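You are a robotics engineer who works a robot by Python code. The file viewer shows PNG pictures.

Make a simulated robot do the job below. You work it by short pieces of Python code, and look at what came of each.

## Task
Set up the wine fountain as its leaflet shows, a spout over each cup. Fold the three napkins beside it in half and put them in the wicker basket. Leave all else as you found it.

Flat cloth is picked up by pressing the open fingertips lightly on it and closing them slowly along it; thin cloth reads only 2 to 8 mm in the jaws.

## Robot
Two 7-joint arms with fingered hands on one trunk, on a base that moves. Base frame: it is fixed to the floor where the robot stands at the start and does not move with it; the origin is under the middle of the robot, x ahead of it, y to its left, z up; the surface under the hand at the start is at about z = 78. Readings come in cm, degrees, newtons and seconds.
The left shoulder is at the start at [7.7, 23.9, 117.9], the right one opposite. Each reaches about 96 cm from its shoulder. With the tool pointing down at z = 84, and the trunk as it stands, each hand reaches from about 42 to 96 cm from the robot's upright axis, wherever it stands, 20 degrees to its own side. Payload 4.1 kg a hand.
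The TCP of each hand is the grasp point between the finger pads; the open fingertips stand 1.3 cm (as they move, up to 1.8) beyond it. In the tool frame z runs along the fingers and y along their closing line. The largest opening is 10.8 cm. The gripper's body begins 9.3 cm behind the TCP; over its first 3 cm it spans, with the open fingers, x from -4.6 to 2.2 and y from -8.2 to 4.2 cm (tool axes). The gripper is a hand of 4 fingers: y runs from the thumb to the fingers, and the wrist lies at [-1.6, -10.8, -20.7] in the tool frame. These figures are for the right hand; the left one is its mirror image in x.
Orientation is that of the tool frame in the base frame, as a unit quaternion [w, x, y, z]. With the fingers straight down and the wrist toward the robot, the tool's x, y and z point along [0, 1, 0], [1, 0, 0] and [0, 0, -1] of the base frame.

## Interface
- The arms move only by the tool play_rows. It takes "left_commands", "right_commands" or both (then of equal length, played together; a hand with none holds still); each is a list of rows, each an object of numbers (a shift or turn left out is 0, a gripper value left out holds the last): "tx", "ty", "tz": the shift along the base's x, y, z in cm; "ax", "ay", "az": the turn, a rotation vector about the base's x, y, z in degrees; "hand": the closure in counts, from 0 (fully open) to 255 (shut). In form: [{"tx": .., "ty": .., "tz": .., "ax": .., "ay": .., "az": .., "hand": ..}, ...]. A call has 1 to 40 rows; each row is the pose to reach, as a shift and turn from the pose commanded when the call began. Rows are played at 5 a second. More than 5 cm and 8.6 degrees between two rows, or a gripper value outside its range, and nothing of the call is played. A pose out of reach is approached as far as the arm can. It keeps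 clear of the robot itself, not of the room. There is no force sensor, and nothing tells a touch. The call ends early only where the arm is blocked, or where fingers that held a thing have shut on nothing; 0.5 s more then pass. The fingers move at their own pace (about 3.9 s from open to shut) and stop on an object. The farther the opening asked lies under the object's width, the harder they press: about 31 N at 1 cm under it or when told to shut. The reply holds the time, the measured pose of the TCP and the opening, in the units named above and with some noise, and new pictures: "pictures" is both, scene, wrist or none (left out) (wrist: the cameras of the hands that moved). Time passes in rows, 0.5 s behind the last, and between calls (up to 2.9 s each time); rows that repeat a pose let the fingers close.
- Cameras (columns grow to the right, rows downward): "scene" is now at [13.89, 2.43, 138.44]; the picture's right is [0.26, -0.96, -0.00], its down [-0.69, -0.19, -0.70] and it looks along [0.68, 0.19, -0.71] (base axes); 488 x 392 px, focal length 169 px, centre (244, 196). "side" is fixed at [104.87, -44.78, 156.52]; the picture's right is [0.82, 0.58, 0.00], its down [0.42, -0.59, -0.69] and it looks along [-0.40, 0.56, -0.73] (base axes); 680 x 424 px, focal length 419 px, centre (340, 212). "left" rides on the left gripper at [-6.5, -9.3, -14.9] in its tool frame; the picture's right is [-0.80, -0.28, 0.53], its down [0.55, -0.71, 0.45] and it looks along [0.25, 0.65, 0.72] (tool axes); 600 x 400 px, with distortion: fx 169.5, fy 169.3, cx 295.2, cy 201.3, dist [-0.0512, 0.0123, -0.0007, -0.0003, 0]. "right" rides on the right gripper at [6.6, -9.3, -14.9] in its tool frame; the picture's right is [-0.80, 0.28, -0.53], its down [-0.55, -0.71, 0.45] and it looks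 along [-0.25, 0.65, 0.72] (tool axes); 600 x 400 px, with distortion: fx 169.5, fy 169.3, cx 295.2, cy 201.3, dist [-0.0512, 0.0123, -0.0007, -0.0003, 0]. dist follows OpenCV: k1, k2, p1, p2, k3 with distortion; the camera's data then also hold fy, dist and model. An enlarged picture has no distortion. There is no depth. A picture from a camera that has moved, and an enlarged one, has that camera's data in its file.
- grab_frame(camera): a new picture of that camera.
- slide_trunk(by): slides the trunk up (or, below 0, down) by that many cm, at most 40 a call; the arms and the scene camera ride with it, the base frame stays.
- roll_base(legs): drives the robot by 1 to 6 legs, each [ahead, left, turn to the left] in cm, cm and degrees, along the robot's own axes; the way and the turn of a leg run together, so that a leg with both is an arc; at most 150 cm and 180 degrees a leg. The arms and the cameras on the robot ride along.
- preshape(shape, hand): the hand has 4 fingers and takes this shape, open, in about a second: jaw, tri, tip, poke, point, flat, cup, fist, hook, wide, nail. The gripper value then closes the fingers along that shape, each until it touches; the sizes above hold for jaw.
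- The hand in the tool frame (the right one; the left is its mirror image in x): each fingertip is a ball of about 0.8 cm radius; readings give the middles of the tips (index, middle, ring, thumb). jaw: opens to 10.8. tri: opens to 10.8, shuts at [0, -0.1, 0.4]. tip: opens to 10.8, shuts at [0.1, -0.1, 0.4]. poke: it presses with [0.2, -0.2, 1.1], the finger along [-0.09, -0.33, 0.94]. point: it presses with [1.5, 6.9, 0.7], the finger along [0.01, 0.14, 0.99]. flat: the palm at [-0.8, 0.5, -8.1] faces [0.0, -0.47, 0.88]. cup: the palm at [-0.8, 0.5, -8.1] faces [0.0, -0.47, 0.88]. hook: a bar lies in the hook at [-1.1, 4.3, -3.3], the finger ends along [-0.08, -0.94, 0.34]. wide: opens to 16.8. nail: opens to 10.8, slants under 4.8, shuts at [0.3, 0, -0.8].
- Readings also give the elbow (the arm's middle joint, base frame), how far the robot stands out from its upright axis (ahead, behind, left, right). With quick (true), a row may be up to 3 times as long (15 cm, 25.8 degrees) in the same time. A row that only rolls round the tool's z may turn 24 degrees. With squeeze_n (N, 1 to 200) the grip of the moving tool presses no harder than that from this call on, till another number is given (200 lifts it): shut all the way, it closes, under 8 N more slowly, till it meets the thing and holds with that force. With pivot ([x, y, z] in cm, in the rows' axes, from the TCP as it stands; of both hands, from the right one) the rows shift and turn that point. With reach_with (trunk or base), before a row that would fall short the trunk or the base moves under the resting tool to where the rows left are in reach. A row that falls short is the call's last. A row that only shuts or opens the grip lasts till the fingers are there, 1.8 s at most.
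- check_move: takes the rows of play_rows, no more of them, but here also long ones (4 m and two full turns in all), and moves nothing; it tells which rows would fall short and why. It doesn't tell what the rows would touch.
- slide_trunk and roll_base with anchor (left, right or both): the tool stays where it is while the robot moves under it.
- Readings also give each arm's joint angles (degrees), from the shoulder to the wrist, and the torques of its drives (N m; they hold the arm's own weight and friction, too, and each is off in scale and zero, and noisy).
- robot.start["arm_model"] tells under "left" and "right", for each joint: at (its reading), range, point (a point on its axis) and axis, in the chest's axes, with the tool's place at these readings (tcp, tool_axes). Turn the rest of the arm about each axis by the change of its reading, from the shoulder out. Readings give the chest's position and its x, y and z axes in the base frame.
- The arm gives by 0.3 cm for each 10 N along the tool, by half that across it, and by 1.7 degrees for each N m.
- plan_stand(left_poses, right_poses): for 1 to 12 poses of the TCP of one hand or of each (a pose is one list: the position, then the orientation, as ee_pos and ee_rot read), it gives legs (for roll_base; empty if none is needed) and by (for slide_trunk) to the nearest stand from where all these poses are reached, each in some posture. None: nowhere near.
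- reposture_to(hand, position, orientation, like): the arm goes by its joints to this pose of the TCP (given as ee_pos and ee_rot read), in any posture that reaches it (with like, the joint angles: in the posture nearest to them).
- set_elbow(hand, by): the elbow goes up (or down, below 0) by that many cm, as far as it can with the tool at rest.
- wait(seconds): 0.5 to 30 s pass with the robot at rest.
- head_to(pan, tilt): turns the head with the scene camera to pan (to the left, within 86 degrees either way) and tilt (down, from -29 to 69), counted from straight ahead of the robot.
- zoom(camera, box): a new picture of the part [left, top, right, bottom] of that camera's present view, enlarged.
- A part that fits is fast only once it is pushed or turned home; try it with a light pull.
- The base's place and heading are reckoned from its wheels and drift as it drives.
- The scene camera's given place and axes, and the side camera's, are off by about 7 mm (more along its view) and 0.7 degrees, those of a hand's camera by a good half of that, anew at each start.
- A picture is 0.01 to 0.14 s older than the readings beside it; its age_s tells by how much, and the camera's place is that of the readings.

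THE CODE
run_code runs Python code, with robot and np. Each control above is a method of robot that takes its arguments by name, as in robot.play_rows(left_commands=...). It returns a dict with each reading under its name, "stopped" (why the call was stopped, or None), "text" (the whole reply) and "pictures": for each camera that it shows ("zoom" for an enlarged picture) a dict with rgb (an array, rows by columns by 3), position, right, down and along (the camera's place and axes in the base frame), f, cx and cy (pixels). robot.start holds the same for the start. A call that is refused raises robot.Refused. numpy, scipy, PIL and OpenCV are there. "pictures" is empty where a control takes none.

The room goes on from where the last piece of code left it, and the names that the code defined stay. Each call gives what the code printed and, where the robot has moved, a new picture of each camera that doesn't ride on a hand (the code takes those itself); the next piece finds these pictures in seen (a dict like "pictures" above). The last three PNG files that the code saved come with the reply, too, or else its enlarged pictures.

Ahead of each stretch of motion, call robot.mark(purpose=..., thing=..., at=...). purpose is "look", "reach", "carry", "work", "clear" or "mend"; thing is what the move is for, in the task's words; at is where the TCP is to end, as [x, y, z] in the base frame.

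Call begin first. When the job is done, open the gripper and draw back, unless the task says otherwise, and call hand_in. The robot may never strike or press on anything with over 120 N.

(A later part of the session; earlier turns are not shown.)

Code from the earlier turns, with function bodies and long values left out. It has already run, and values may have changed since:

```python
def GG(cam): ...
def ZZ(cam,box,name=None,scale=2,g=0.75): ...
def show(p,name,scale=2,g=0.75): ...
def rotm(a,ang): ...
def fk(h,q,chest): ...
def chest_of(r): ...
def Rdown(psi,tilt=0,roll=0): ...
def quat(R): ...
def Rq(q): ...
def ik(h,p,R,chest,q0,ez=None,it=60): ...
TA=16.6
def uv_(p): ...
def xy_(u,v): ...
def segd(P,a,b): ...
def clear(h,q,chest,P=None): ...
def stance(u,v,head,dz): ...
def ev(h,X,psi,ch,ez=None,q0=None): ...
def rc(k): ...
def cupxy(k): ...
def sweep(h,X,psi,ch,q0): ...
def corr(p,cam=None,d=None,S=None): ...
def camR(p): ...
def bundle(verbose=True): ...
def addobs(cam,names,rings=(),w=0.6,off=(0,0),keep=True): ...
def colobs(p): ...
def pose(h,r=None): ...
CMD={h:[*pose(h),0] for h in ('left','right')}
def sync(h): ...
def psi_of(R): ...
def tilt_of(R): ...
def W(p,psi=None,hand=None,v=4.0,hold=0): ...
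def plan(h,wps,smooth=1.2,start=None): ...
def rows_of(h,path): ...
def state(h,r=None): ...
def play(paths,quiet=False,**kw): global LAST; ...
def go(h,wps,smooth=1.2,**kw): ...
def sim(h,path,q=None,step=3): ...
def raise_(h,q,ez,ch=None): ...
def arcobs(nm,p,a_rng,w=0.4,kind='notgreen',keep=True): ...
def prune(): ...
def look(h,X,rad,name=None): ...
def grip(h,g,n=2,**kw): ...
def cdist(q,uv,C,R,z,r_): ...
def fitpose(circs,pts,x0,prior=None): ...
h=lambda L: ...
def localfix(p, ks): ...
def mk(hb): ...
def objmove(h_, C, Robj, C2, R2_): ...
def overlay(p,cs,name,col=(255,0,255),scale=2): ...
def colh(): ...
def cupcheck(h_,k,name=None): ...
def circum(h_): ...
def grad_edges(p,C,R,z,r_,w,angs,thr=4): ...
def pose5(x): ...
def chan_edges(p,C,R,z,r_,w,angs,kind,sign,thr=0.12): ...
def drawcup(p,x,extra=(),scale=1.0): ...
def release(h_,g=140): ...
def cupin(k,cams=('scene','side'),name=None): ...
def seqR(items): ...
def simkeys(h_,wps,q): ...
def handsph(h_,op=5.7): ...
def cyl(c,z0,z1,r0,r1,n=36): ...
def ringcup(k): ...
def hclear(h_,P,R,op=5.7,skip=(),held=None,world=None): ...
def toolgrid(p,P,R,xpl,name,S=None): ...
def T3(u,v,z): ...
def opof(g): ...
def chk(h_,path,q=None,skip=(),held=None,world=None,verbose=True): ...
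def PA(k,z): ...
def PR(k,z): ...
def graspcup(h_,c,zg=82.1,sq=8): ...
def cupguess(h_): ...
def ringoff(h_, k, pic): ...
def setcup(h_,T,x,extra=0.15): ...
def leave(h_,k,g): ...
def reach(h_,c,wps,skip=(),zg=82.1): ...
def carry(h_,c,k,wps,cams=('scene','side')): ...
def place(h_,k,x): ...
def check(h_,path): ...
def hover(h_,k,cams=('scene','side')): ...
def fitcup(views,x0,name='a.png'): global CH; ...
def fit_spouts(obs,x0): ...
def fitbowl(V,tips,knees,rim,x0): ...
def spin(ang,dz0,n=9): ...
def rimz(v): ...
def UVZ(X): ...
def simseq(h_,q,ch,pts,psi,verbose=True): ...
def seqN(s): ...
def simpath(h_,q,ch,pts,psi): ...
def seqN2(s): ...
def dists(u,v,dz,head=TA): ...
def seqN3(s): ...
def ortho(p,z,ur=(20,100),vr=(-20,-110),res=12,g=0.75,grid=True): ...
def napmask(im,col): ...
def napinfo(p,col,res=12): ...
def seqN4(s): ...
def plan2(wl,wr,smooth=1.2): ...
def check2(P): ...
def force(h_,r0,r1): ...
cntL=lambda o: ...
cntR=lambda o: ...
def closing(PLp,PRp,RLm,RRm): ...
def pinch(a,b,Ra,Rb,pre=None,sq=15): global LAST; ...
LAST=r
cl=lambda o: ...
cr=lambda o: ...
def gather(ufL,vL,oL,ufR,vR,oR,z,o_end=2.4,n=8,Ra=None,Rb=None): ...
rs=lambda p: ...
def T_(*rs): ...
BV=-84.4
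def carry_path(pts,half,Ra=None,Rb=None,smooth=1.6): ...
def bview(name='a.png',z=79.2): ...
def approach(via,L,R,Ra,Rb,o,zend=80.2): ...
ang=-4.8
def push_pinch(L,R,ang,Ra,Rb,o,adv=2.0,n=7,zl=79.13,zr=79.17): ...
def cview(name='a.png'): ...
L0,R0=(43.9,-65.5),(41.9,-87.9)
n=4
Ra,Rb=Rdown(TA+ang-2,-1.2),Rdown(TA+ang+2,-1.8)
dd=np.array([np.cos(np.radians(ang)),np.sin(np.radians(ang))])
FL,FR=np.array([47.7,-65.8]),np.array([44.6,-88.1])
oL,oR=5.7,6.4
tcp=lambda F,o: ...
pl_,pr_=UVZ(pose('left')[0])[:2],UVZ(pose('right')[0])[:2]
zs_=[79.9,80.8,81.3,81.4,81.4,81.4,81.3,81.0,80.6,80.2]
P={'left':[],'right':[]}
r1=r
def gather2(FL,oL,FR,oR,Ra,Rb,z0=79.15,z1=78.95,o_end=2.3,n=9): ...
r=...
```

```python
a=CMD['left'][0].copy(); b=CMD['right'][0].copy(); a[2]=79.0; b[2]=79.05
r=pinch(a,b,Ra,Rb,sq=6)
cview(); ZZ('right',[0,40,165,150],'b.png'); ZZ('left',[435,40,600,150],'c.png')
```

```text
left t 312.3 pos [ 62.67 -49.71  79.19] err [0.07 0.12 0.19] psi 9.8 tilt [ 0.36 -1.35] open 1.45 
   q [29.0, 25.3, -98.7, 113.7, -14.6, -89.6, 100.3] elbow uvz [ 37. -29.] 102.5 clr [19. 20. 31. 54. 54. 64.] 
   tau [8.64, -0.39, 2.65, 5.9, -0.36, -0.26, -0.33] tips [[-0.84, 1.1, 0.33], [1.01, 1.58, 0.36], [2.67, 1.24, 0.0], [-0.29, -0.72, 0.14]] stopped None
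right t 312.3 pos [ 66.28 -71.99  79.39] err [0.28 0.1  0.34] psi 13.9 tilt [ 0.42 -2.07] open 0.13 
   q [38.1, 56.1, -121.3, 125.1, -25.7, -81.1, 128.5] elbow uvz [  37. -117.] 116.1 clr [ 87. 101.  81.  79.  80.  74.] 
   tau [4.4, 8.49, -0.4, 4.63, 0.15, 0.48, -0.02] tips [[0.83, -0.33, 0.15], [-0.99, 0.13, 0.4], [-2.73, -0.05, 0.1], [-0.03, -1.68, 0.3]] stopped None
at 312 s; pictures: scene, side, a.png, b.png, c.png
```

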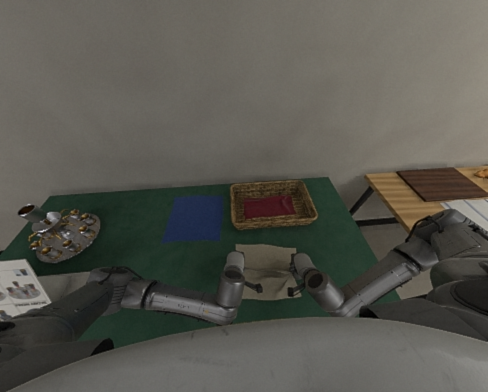

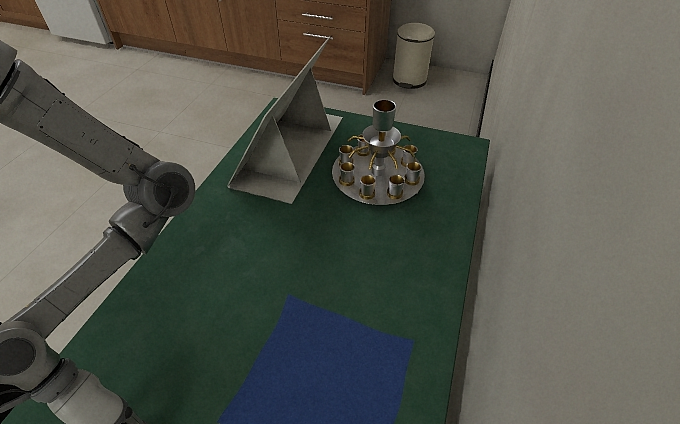

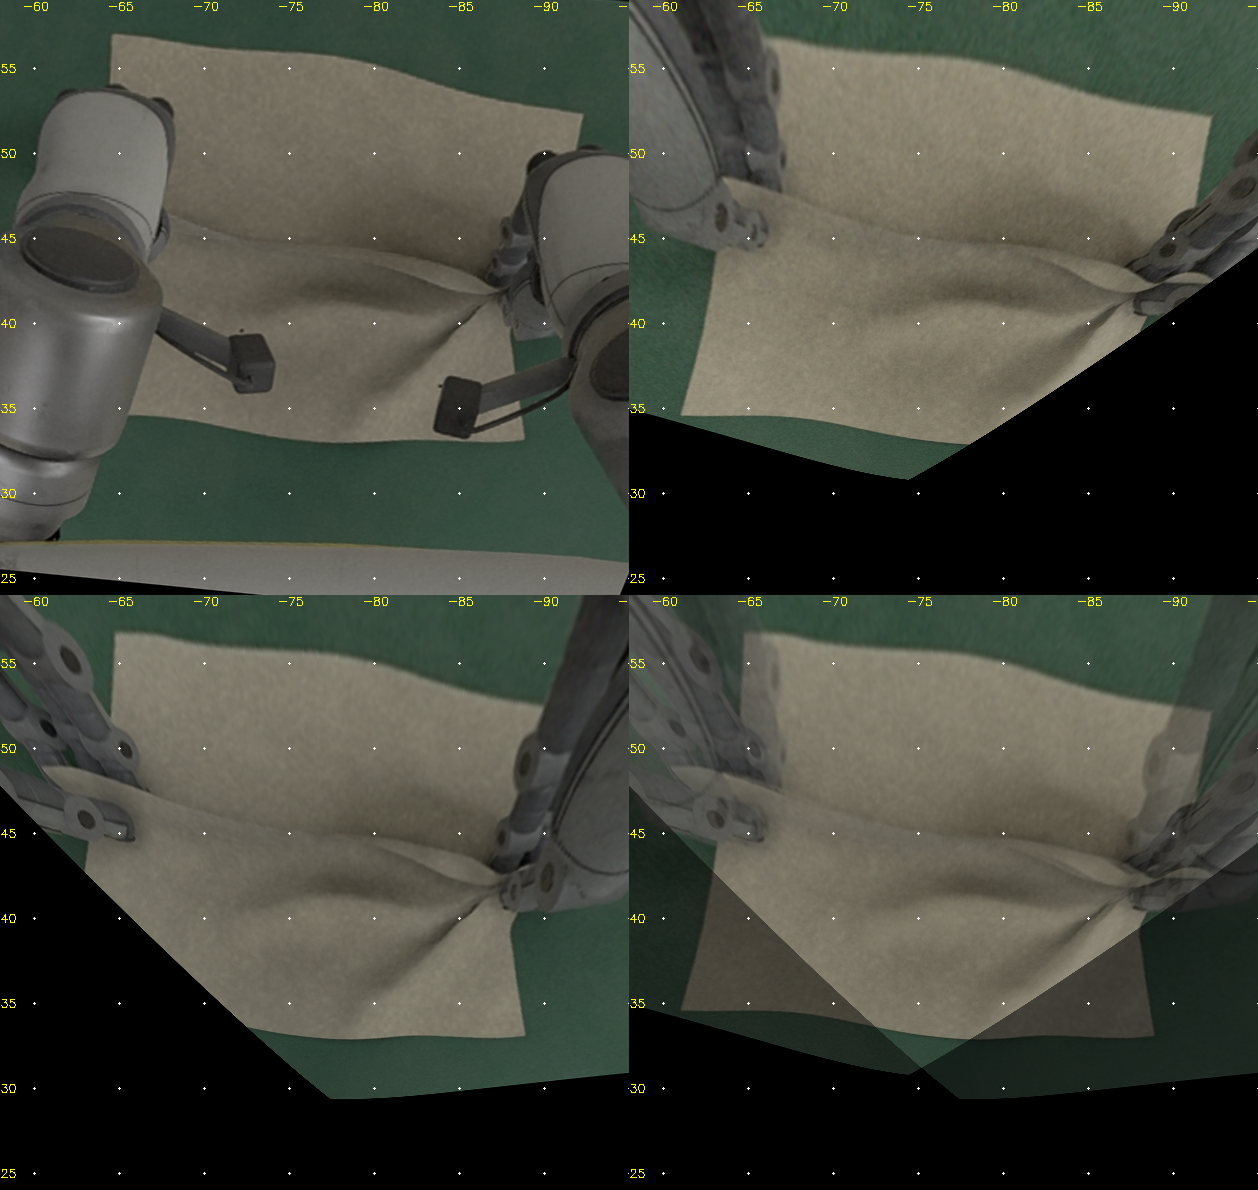

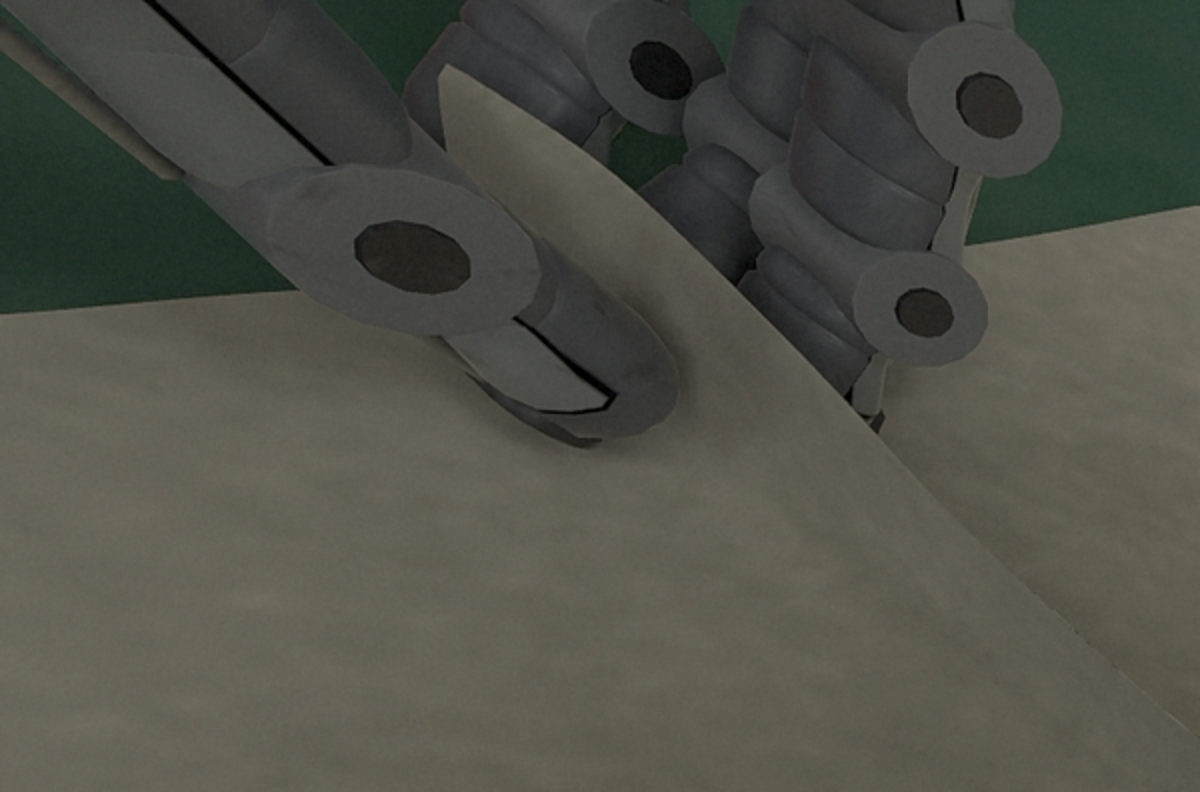

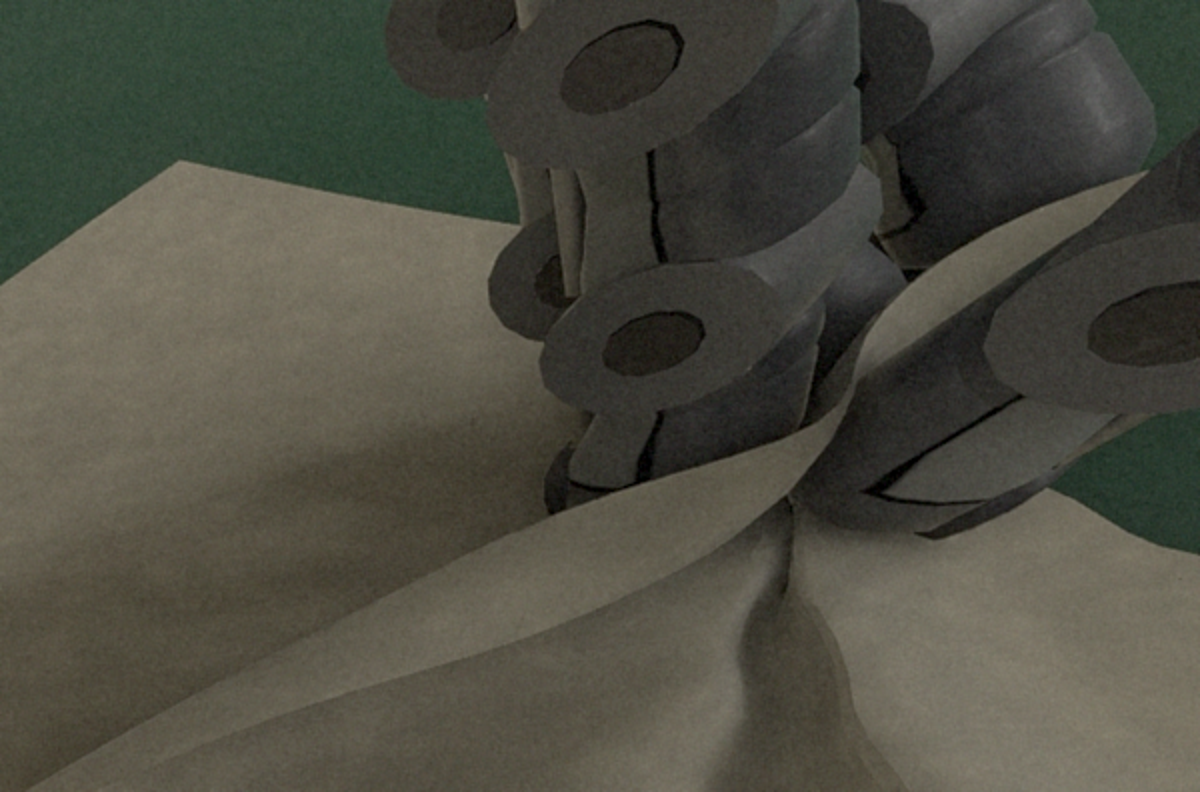

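```python
robot.mark(purpose='work',thing='cream napkin',at=[float(x) for x in T3(55,-92,96)])
pl_,pr_=UVZ(CMD['left'][0]),UVZ(CMD['right'][0]); print(pl_,pr_)
P=plan2([W(T3(pl_[0],pl_[1],79.45),v=0.17),W(T3(pl_[0],pl_[1],80.3),v=0.5),W(T3(pl_[0]+0.2,pl_[1],82),v=1.0),W(T3(47.2,-65.5,85.5),Rdown(TA-4,-1.2),v=1.6)],
        [W(T3(pr_[0],pr_[1],79.5),v=0.17),W(T3(pr_[0],pr_[1],80.3),v=0.5),W(T3(pr_[0]+0.8,pr_[1]-0.1,82),v=1.0),W(T3(46.3,-88.25,85.5),Rdown(TA+1,-1.8),v=1.6)])
r=play(P,squeeze_n=9)
if r['stopped']: sync('left'); sync('right')
cview(); show(GG('right'),'b.png'); show(GG('left'),'c.png')
```

```text
[ 45.8 -65.6  79. ] [ 42.7 -87.9  79. ]
left t 315.0 pos [ 63.88 -49.21  85.53] err [-0.07  0.08  0.03] psi 12.5 tilt [ 0.32 -1.43] open 0.76 
   q [31.4, 25.3, -94.4, 122.9, -10.5, -99.1, 97.7] elbow uvz [ 38. -29.] 103.4 clr [19. 20. 32. 54. 55. 65.] 
   tau [11.12, -0.41, 5.02, 6.54, -1.57, -0.23, -0.29] tips [[-0.88, 1.1, 0.39], [0.93, 1.16, 0.35], [2.67, 0.71, -0.03], [-0.22, -0.56, 0.06]] stopped None
right t 315.0 pos [ 69.67 -71.39  85.58] err [ 0.09 -0.05  0.08] psi 17.4 tilt [ 0.59 -1.71] open 0.0 
   q [46.4, 62.6, -121.5, 133.8, -21.5, -77.8, 123.4] elbow uvz [  39. -119.] 121.9 clr [ 87. 102.  82.  80.  81.  75.] 
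   tau [9.38, 9.39, 3.23, 5.71, -1.34, -0.49, 0.07] tips [[0.84, -0.18, 0.23], [-1.04, 0.05, 0.53], [-2.73, -0.05, 0.1], [-0.04, -1.42, 0.33]] stopped None
at 315 s; pictures: scene, side, a.png, b.png, c.png
```

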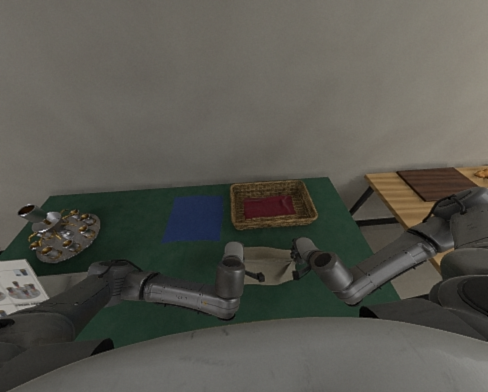

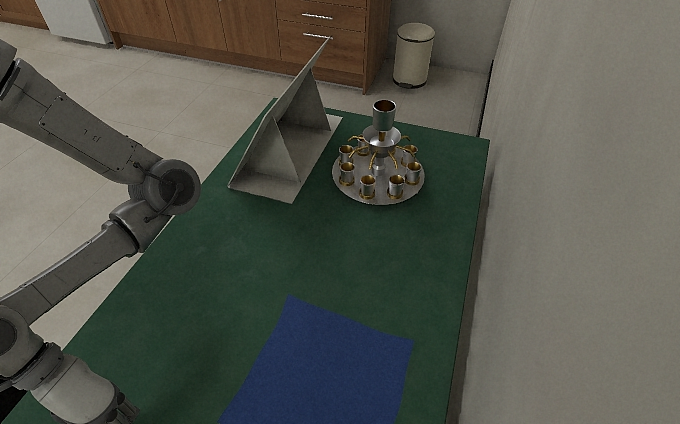

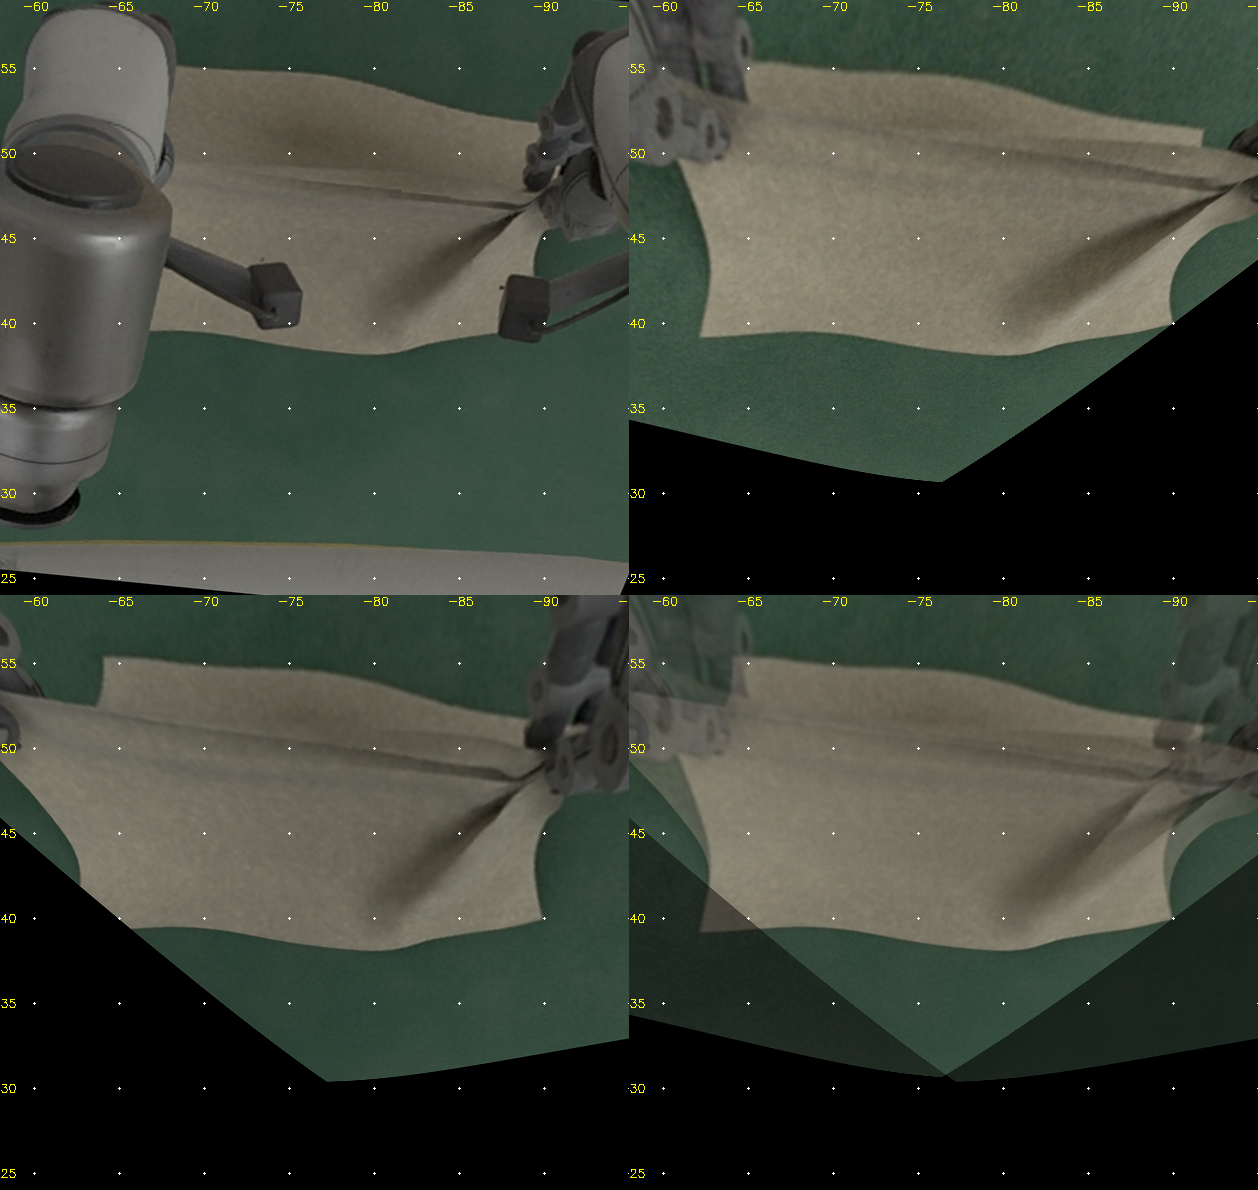

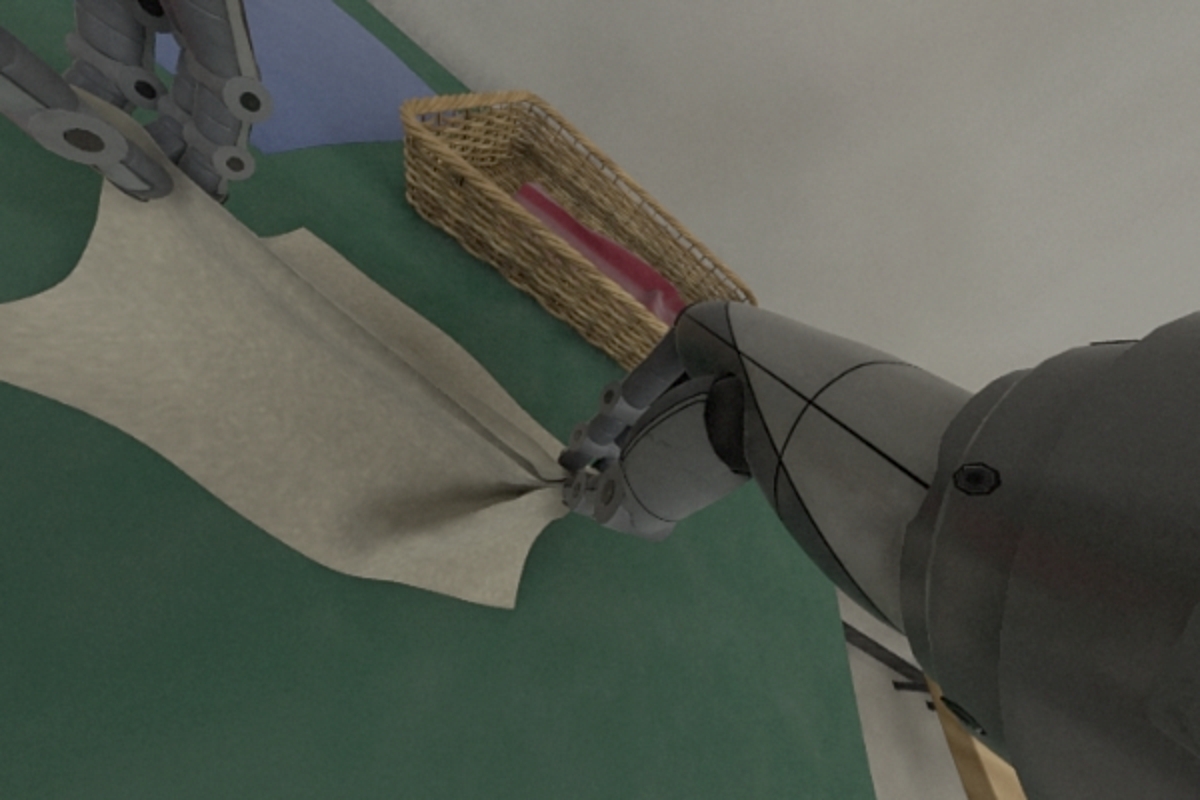

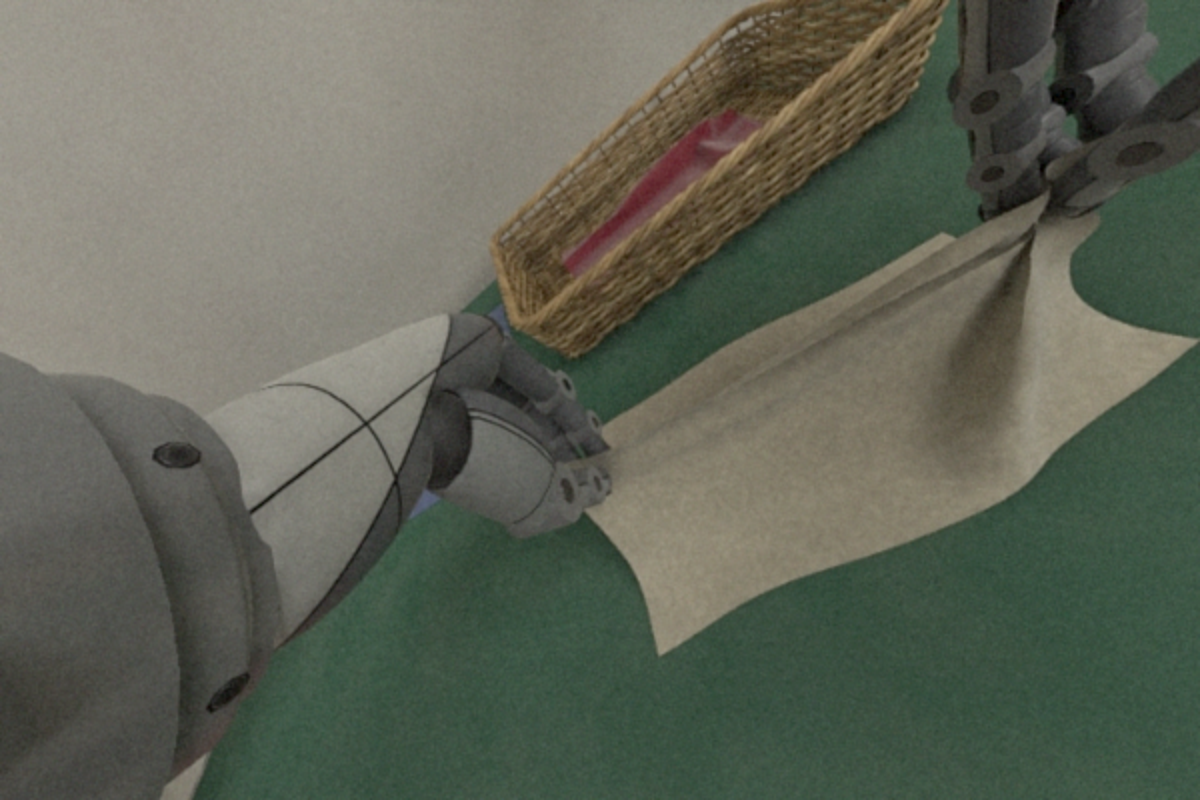

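```python
def carry2(pts,half,du,Ra,Rb,smooth=1.6):
    return plan2([W(T3(u+du/2,v+half,z),Ra,v=s) for u,v,z,s in pts],[W(T3(u-du/2,v-half,z),Rb,v=s) for u,v,z,s in pts],smooth)
half=11.38
Ra,Rb=Rdown(TA-3,-1.2),Rdown(TA+2,-1.8)
P=carry2([(51,-78.5,90.3,1.8),(57,-82.5,94,2.2),(61,BV,94.3,2.2),(67.5,BV,93,2.1),(72,BV,88.6,1.8),(75.5,BV,84.6,1.6),(78.5,BV,82.6,1.3),(81.0,BV,82.0,1.1)],half,0.6,Ra,Rb)
t=check2(P); print(len(P['left']))
if t.startswith('every'):
    robot.mark(purpose='carry',thing='cream napkin',at=[float(x) for x in P['right'][-1][0]])
    r=play(P)
    if r['stopped']: sync('left'); sync('right')
    bview(z=79.6); show(GG('right'),'b.png'); show(GG('left'),'c.png')
```

```text
every row is in reach
left fingertips at the last pose, as now bent (base frame): [[100.0, -47.3, 81.6], [99.7, -45.5, 81.7], [98.8, -43.9, 82.0], [98.4, -47.0, 81.9]]
right fingertips at the last pose, as now bent (base frame): [[104.4, -67.9, 81.7], [105.0, -69.6, 81.5], [105.6, -71.4, 81.9], [103
27
left t 321.0 pos [ 98.71 -46.74  81.96] err [-0.06  0.01 -0.04] psi 13.4 tilt [ 0.38 -1.18] open 0.69 
   q [53.4, 6.6, -77.2, 59.3, 16.0, -58.2, 80.3] elbow uvz [ 49. -45.] 111.1 clr [34. 35. 44. 65. 66. 76.] 
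   tau [22.27, 0.05, 6.63, 4.01, -1.36, 0.02, -0.21] tips [[-0.92, 0.96, 0.41], [0.93, 1.13, 0.32], [2.67, 0.71, -0.03], [-0.22, -0.56, 0.06]] stopped None
right t 321.0 pos [104.77 -68.72  82.01] err [0.07 0.01 0.01] psi 18.4 tilt [ 0.76 -1.68] open 0.0 
   q [62.0, 52.6, -110.8, 80.6, 9.2, -27.3, 110.2] elbow uvz [  48. -112.] 125.1 clr [ 87. 101.  91.  91.  92.  86.] 
   tau [19.58, 11.78, 7.8, -0.63, -0.56, -0.43, 0.09] tips [[0.84, -0.18, 0.23], [-1.04, 0.05, 0.53], [-2.73, -0.05, 0.1], [-0.04, -1.42, 0.33]] stopped None
at 321 s; pictures: scene, side, a.png, b.png, c.png
```

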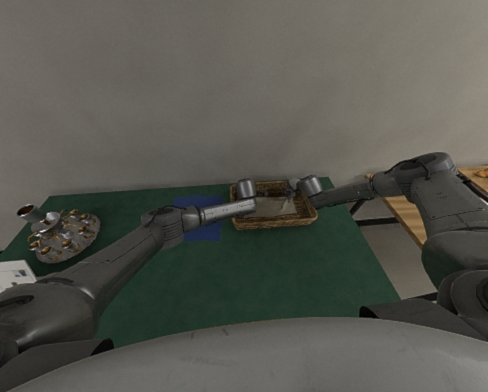

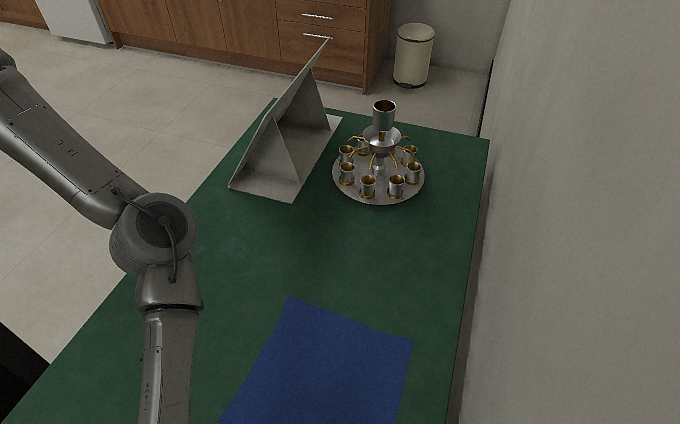

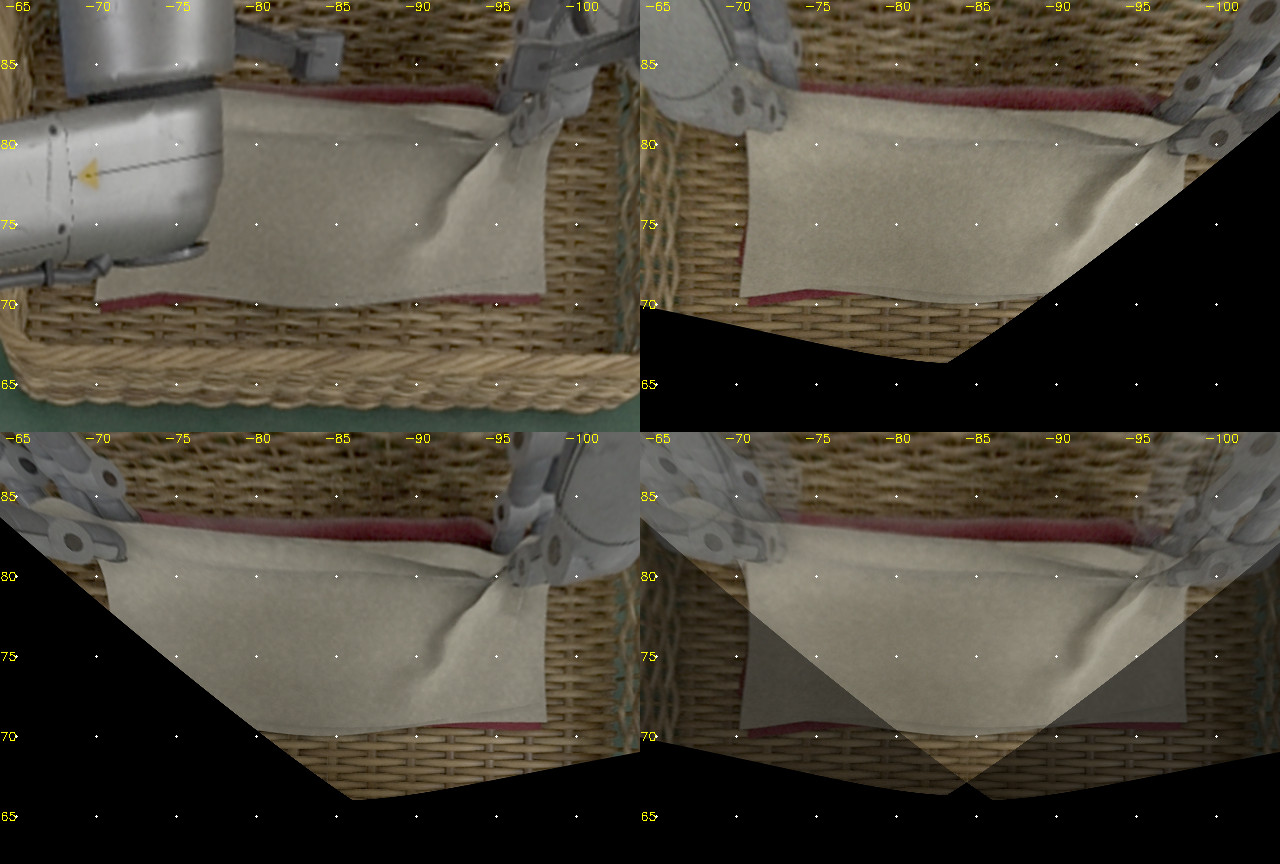

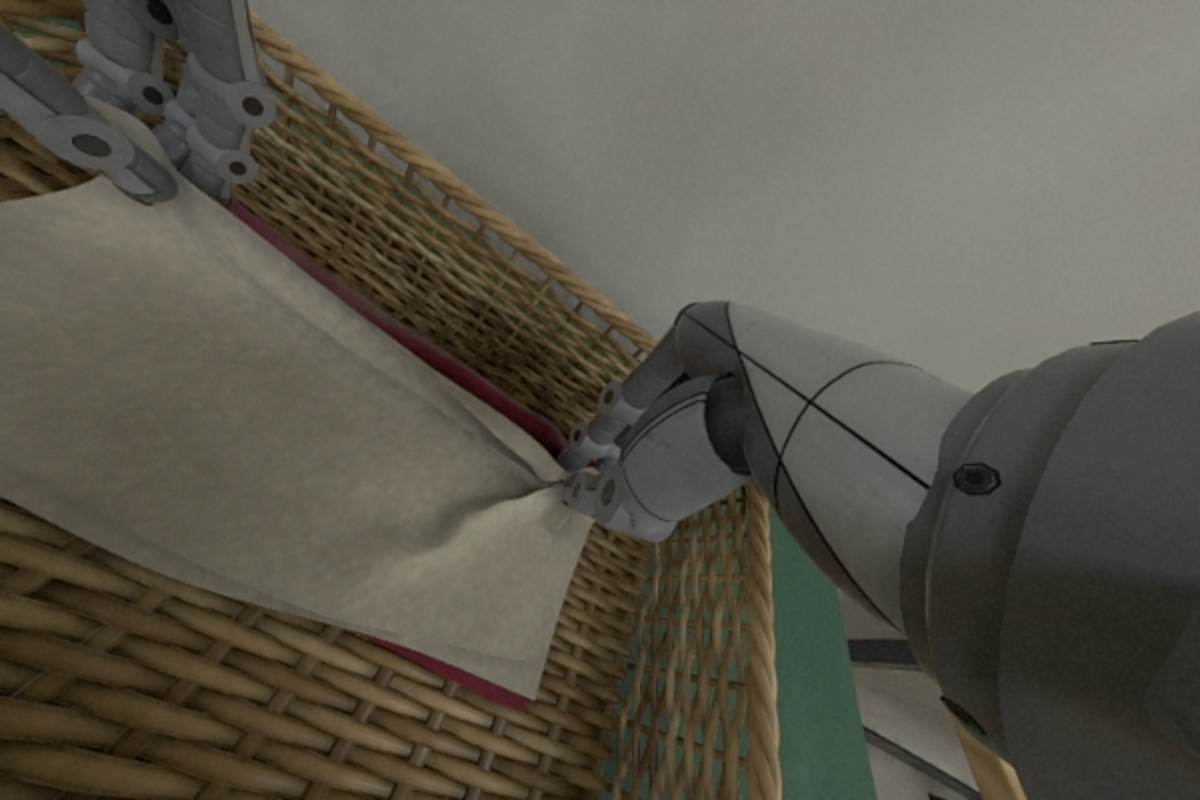

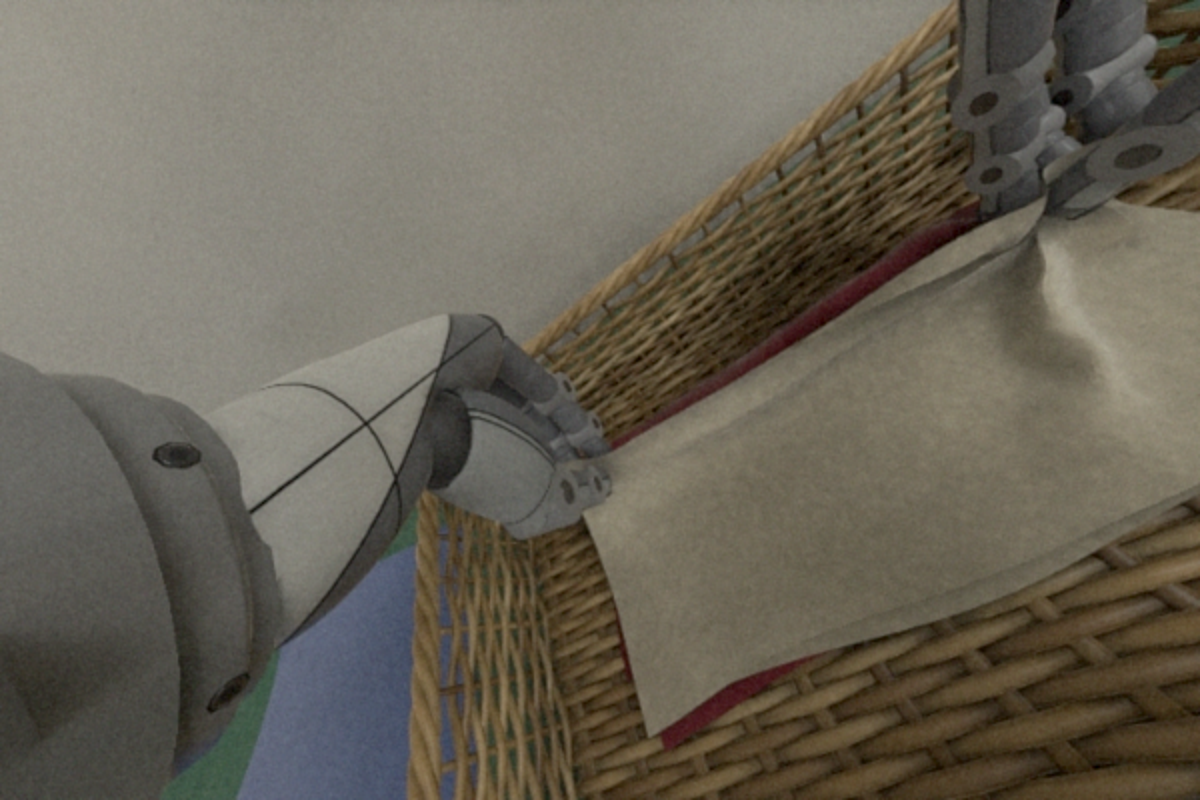

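```python
def release(advL=0.8,advR=1.6,ztop=89):
    P={}
    for h_,c,adv in (('left',cl,advL),('right',cr,advR)):
        u,v,z=UVZ(CMD[h_][0]); R=CMD[h_][1]
        P[h_]=[(T3(u+adv*s,v,z+dz),R,c(o)) for s,dz,o in ((0.35,0,1.8),(0.6,0,2.3),(0.8,0.1,2.7),(1,0.6,3.0),(1,1.6,3.0),(0.9,3.2,3.0),(0.4,5.2,3.0))]
        P[h_].append((T3(u-1.2,v+0.5,ztop),R,c(3.4)))
    return P
robot.mark(purpose='clear',thing='cream napkin',at=[float(x) for x in T3(79.5,-95.3,89)])
r=play(release())
if r['stopped']: sync('left'); sync('right')
bview(z=79.8); ZZ('left',[260,60,600,360],'b.png'); ZZ('right',[0,60,340,360],'c.png')
```

```text
left t 323.6 pos [ 97.45 -46.53  89.01] err [-0.02  0.06  0.01] psi 13.5 tilt [ 0.38 -1.18] open 3.07 
   q [55.6, 12.7, -74.3, 75.1, 18.6, -69.3, 79.7] elbow uvz [ 51. -41.] 113.1 clr [31. 32. 42. 64. 65. 74.] 
   tau [23.21, -0.18, 8.12, 3.95, -1.32, 0.19, -0.3] tips [[-0.95, 2.41, 0.54], [1.01, 2.39, 0.4], [2.7, 2.41, 0.0], [0.23, -2.53, 0.25]] stopped None
right t 323.6 pos [103.38 -68.65  89.1 ] err [-0.03 -0.03  0.1 ] psi 18.4 tilt [ 0.72 -1.93] open 3.1 
   q [71.6, 59.1, -116.3, 93.9, 13.0, -31.8, 110.6] elbow uvz [  48. -114.] 131.7 clr [ 87. 102.  91.  90.  91.  85.] 
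   tau [21.28, 8.97, 7.31, -1.53, -0.58, -0.21, -0.11] tips [[0.95, 2.41, 0.44], [-0.89, 2.39, 0.33], [-2.8, 2.43, 0.0], [-0.25, -2.36, 0.28]] stopped None
at 324 s; pictures: scene, side, a.png, b.png, c.png
```

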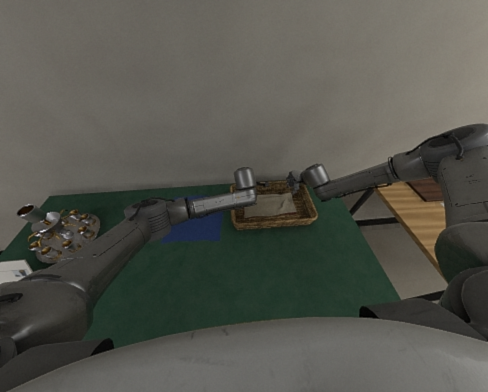

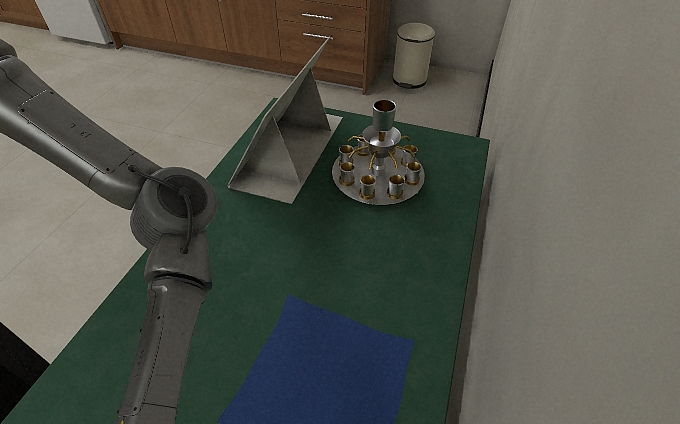

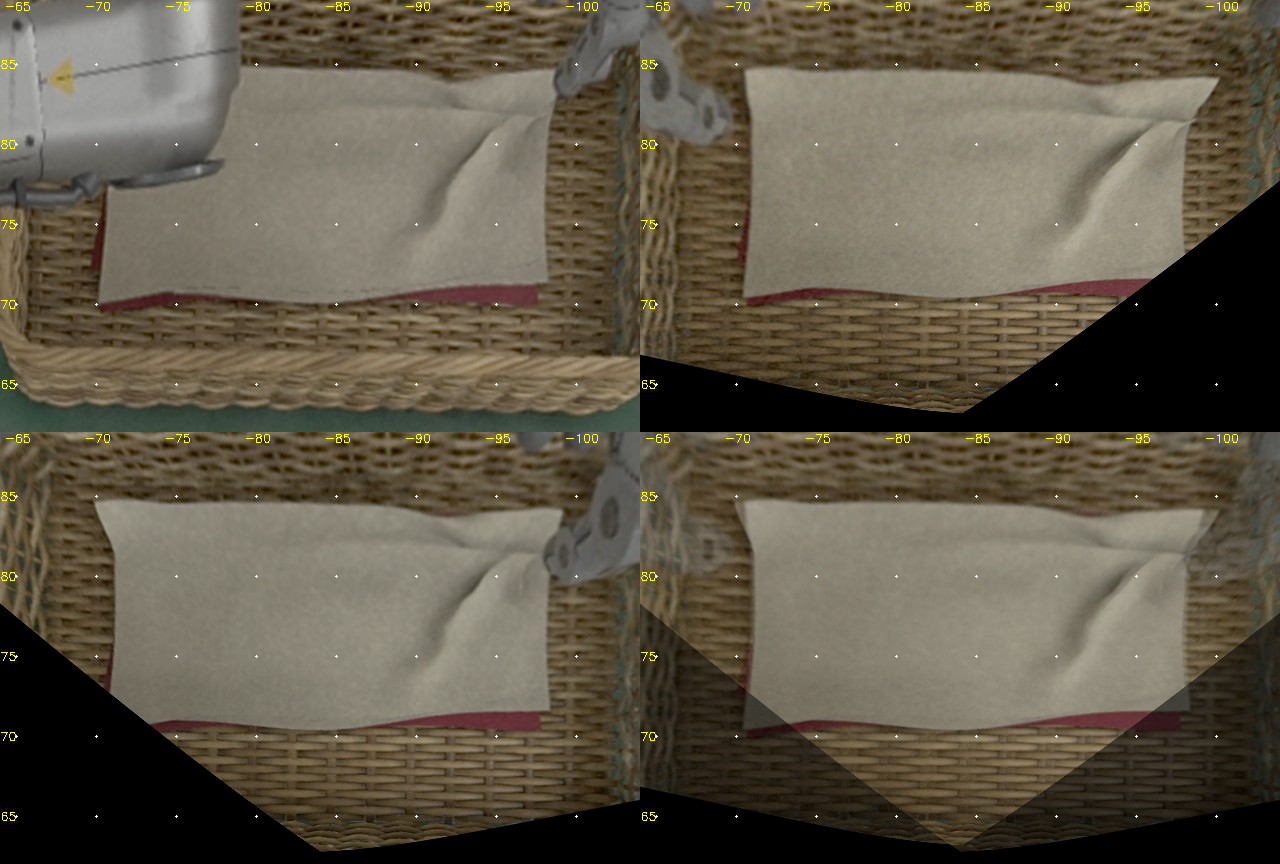

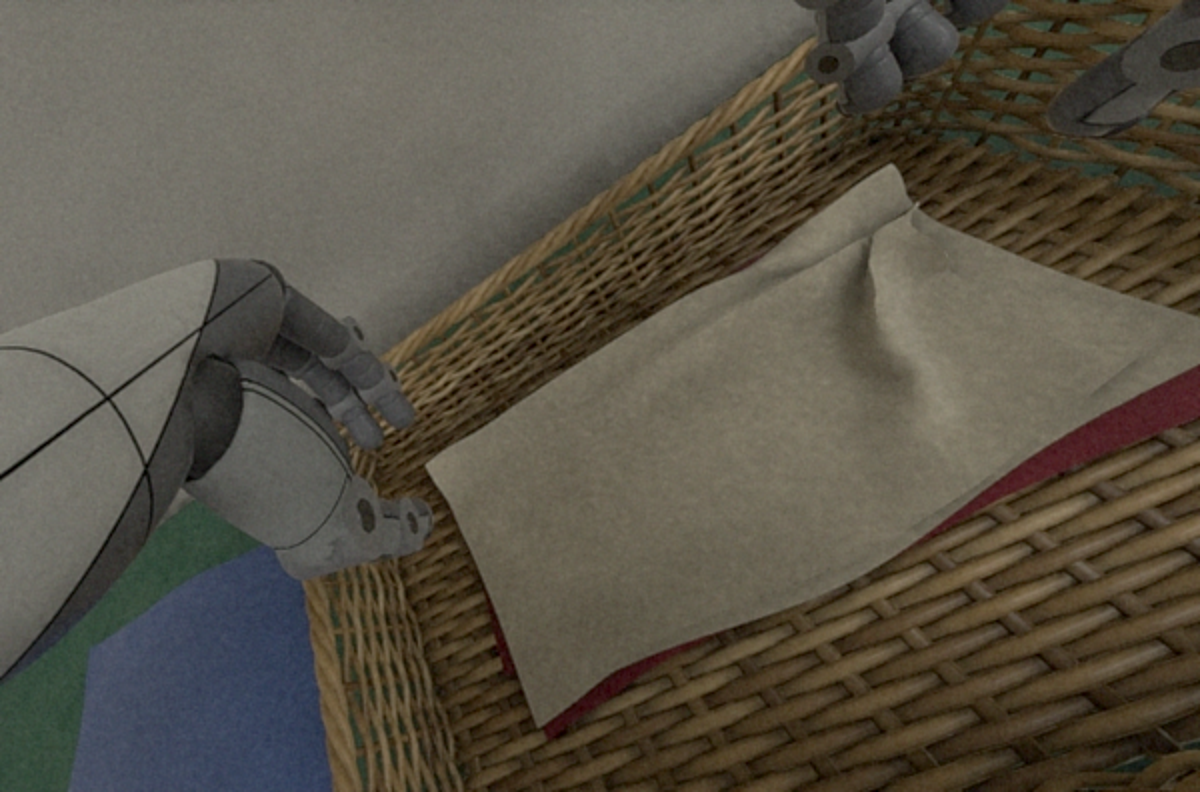

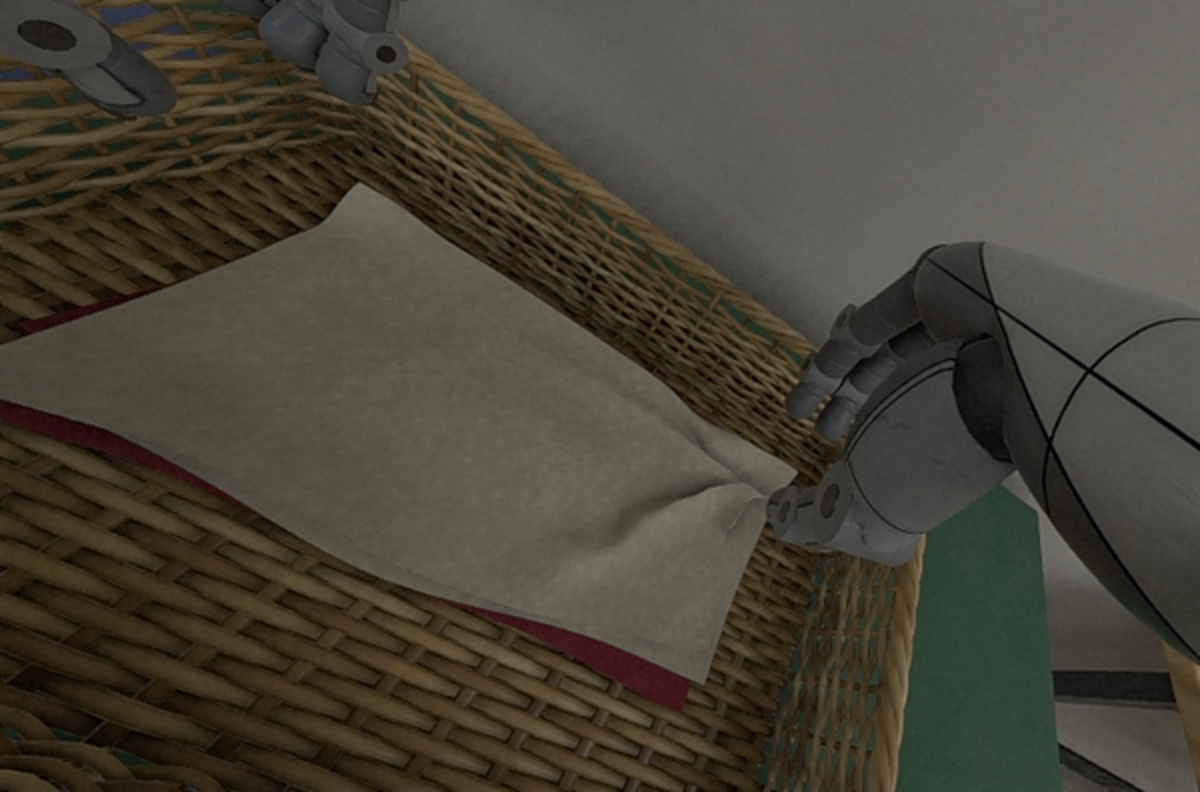

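```python
ang=-3.8; dd=np.array([np.cos(np.radians(ang)),np.sin(np.radians(ang))])
ML,MR=np.array([75.2,-33.9]),np.array([73.68,-56.0])
FL,FR=ML+dd*4.85,MR+dd*4.85; oL=oR=8.5
Ra,Rb=Rdown(TA+ang-2,-1.0),Rdown(TA+ang+2,-1.3)
L0,R0=tcp(FL,oL),tcp(FR,oR); print(L0,R0)
P=plan2([W(T3(78.5,-66,91.3),Ra,v=3.0),W(T3(75.6,-37.5,91),v=3.8),W(T3(*L0,85),v=2.6),W(T3(*L0,80.2),v=1.8)],
        [W(T3(78,-88.5,91.3),Rb,v=3.0),W(T3(74.3,-59.8,91),v=3.8),W(T3(*R0,85),v=2.6),W(T3(*R0,80.2),v=1.8)],1.5)
P={'left':[(p,R,cl(oL) if i>1 else cl(3.4)) for i,(p,R,g) in enumerate(P['left'])],'right':[(p,R,cr(oR) if i>1 else cr(3.4)) for i,(p,R,g) in enumerate(P['right'])]}
# clearance of the hands from the basket
a_=np.linspace(0,1,60)[:,None]; cs=[(62.8,-64.2),(88.3,-64.2),(88.3,-104.7),(62.8,-104.7)]
BK=np.array([T3(*(np.array(cs[i])*(1-s)+np.array(cs[(i+1)%4])*s),z) for i in range(4) for s in a_[:,0] for z in (85.4,83,81)])
for h_,o in (('left',8.5),('right',8.5)):
    print(h_,min(hclear(h_,p,R,o,world={'bk':BK})[0] for p,R,g in P[h_][2:]))
    q=np.array(LAST[h_+'_joint angles']); ch=chest_of(LAST); mc=99
    for p,R,g in P[h_]:
        q,e=ik(h_,p,R,ch,q,None,15); mc=min(mc,clear(h_,q,ch).min())
    print('  leaflet',round(mc,1),q.round(0),UVZ(fk(h_,q,ch)[2][3]),'arm-basket',clear(h_,q,ch,BK).round(0))
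t=check2(P); print(len(P['left']))
```

```text
[ 75.   -33.89] [ 73.48 -55.99]
left 4.6
  leaflet 8.5 [ 32.  52. -68.  89.  17. -38.  67.] [ 37.4 -14.8 114. ] arm-basket [55. 47. 31. 30. 28. 23.]
right 3.5
  leaflet 44.9 [  71.    8. -115.   74.   31.  -59.  121.] [ 54.7 -84.4 120. ] arm-basket [28. 21. 12. 10.  4. 15.]
every row is in reach
left fingertips at the last pose, as now bent (base frame): [[84.1, -11.4, 79.7], [83.7, -9.6, 79.8], [83.4, -7.9, 80.2], [79.0, -11.3, 79.8]]
right fingertips at the last pose, as now bent (base frame): [[88.5, -31.2, 79.9], [89.0, -32.9, 79.9], [89.6, -34.7, 80.3], [84.2, -33
17
at 324 s; pictures: scene, side
```

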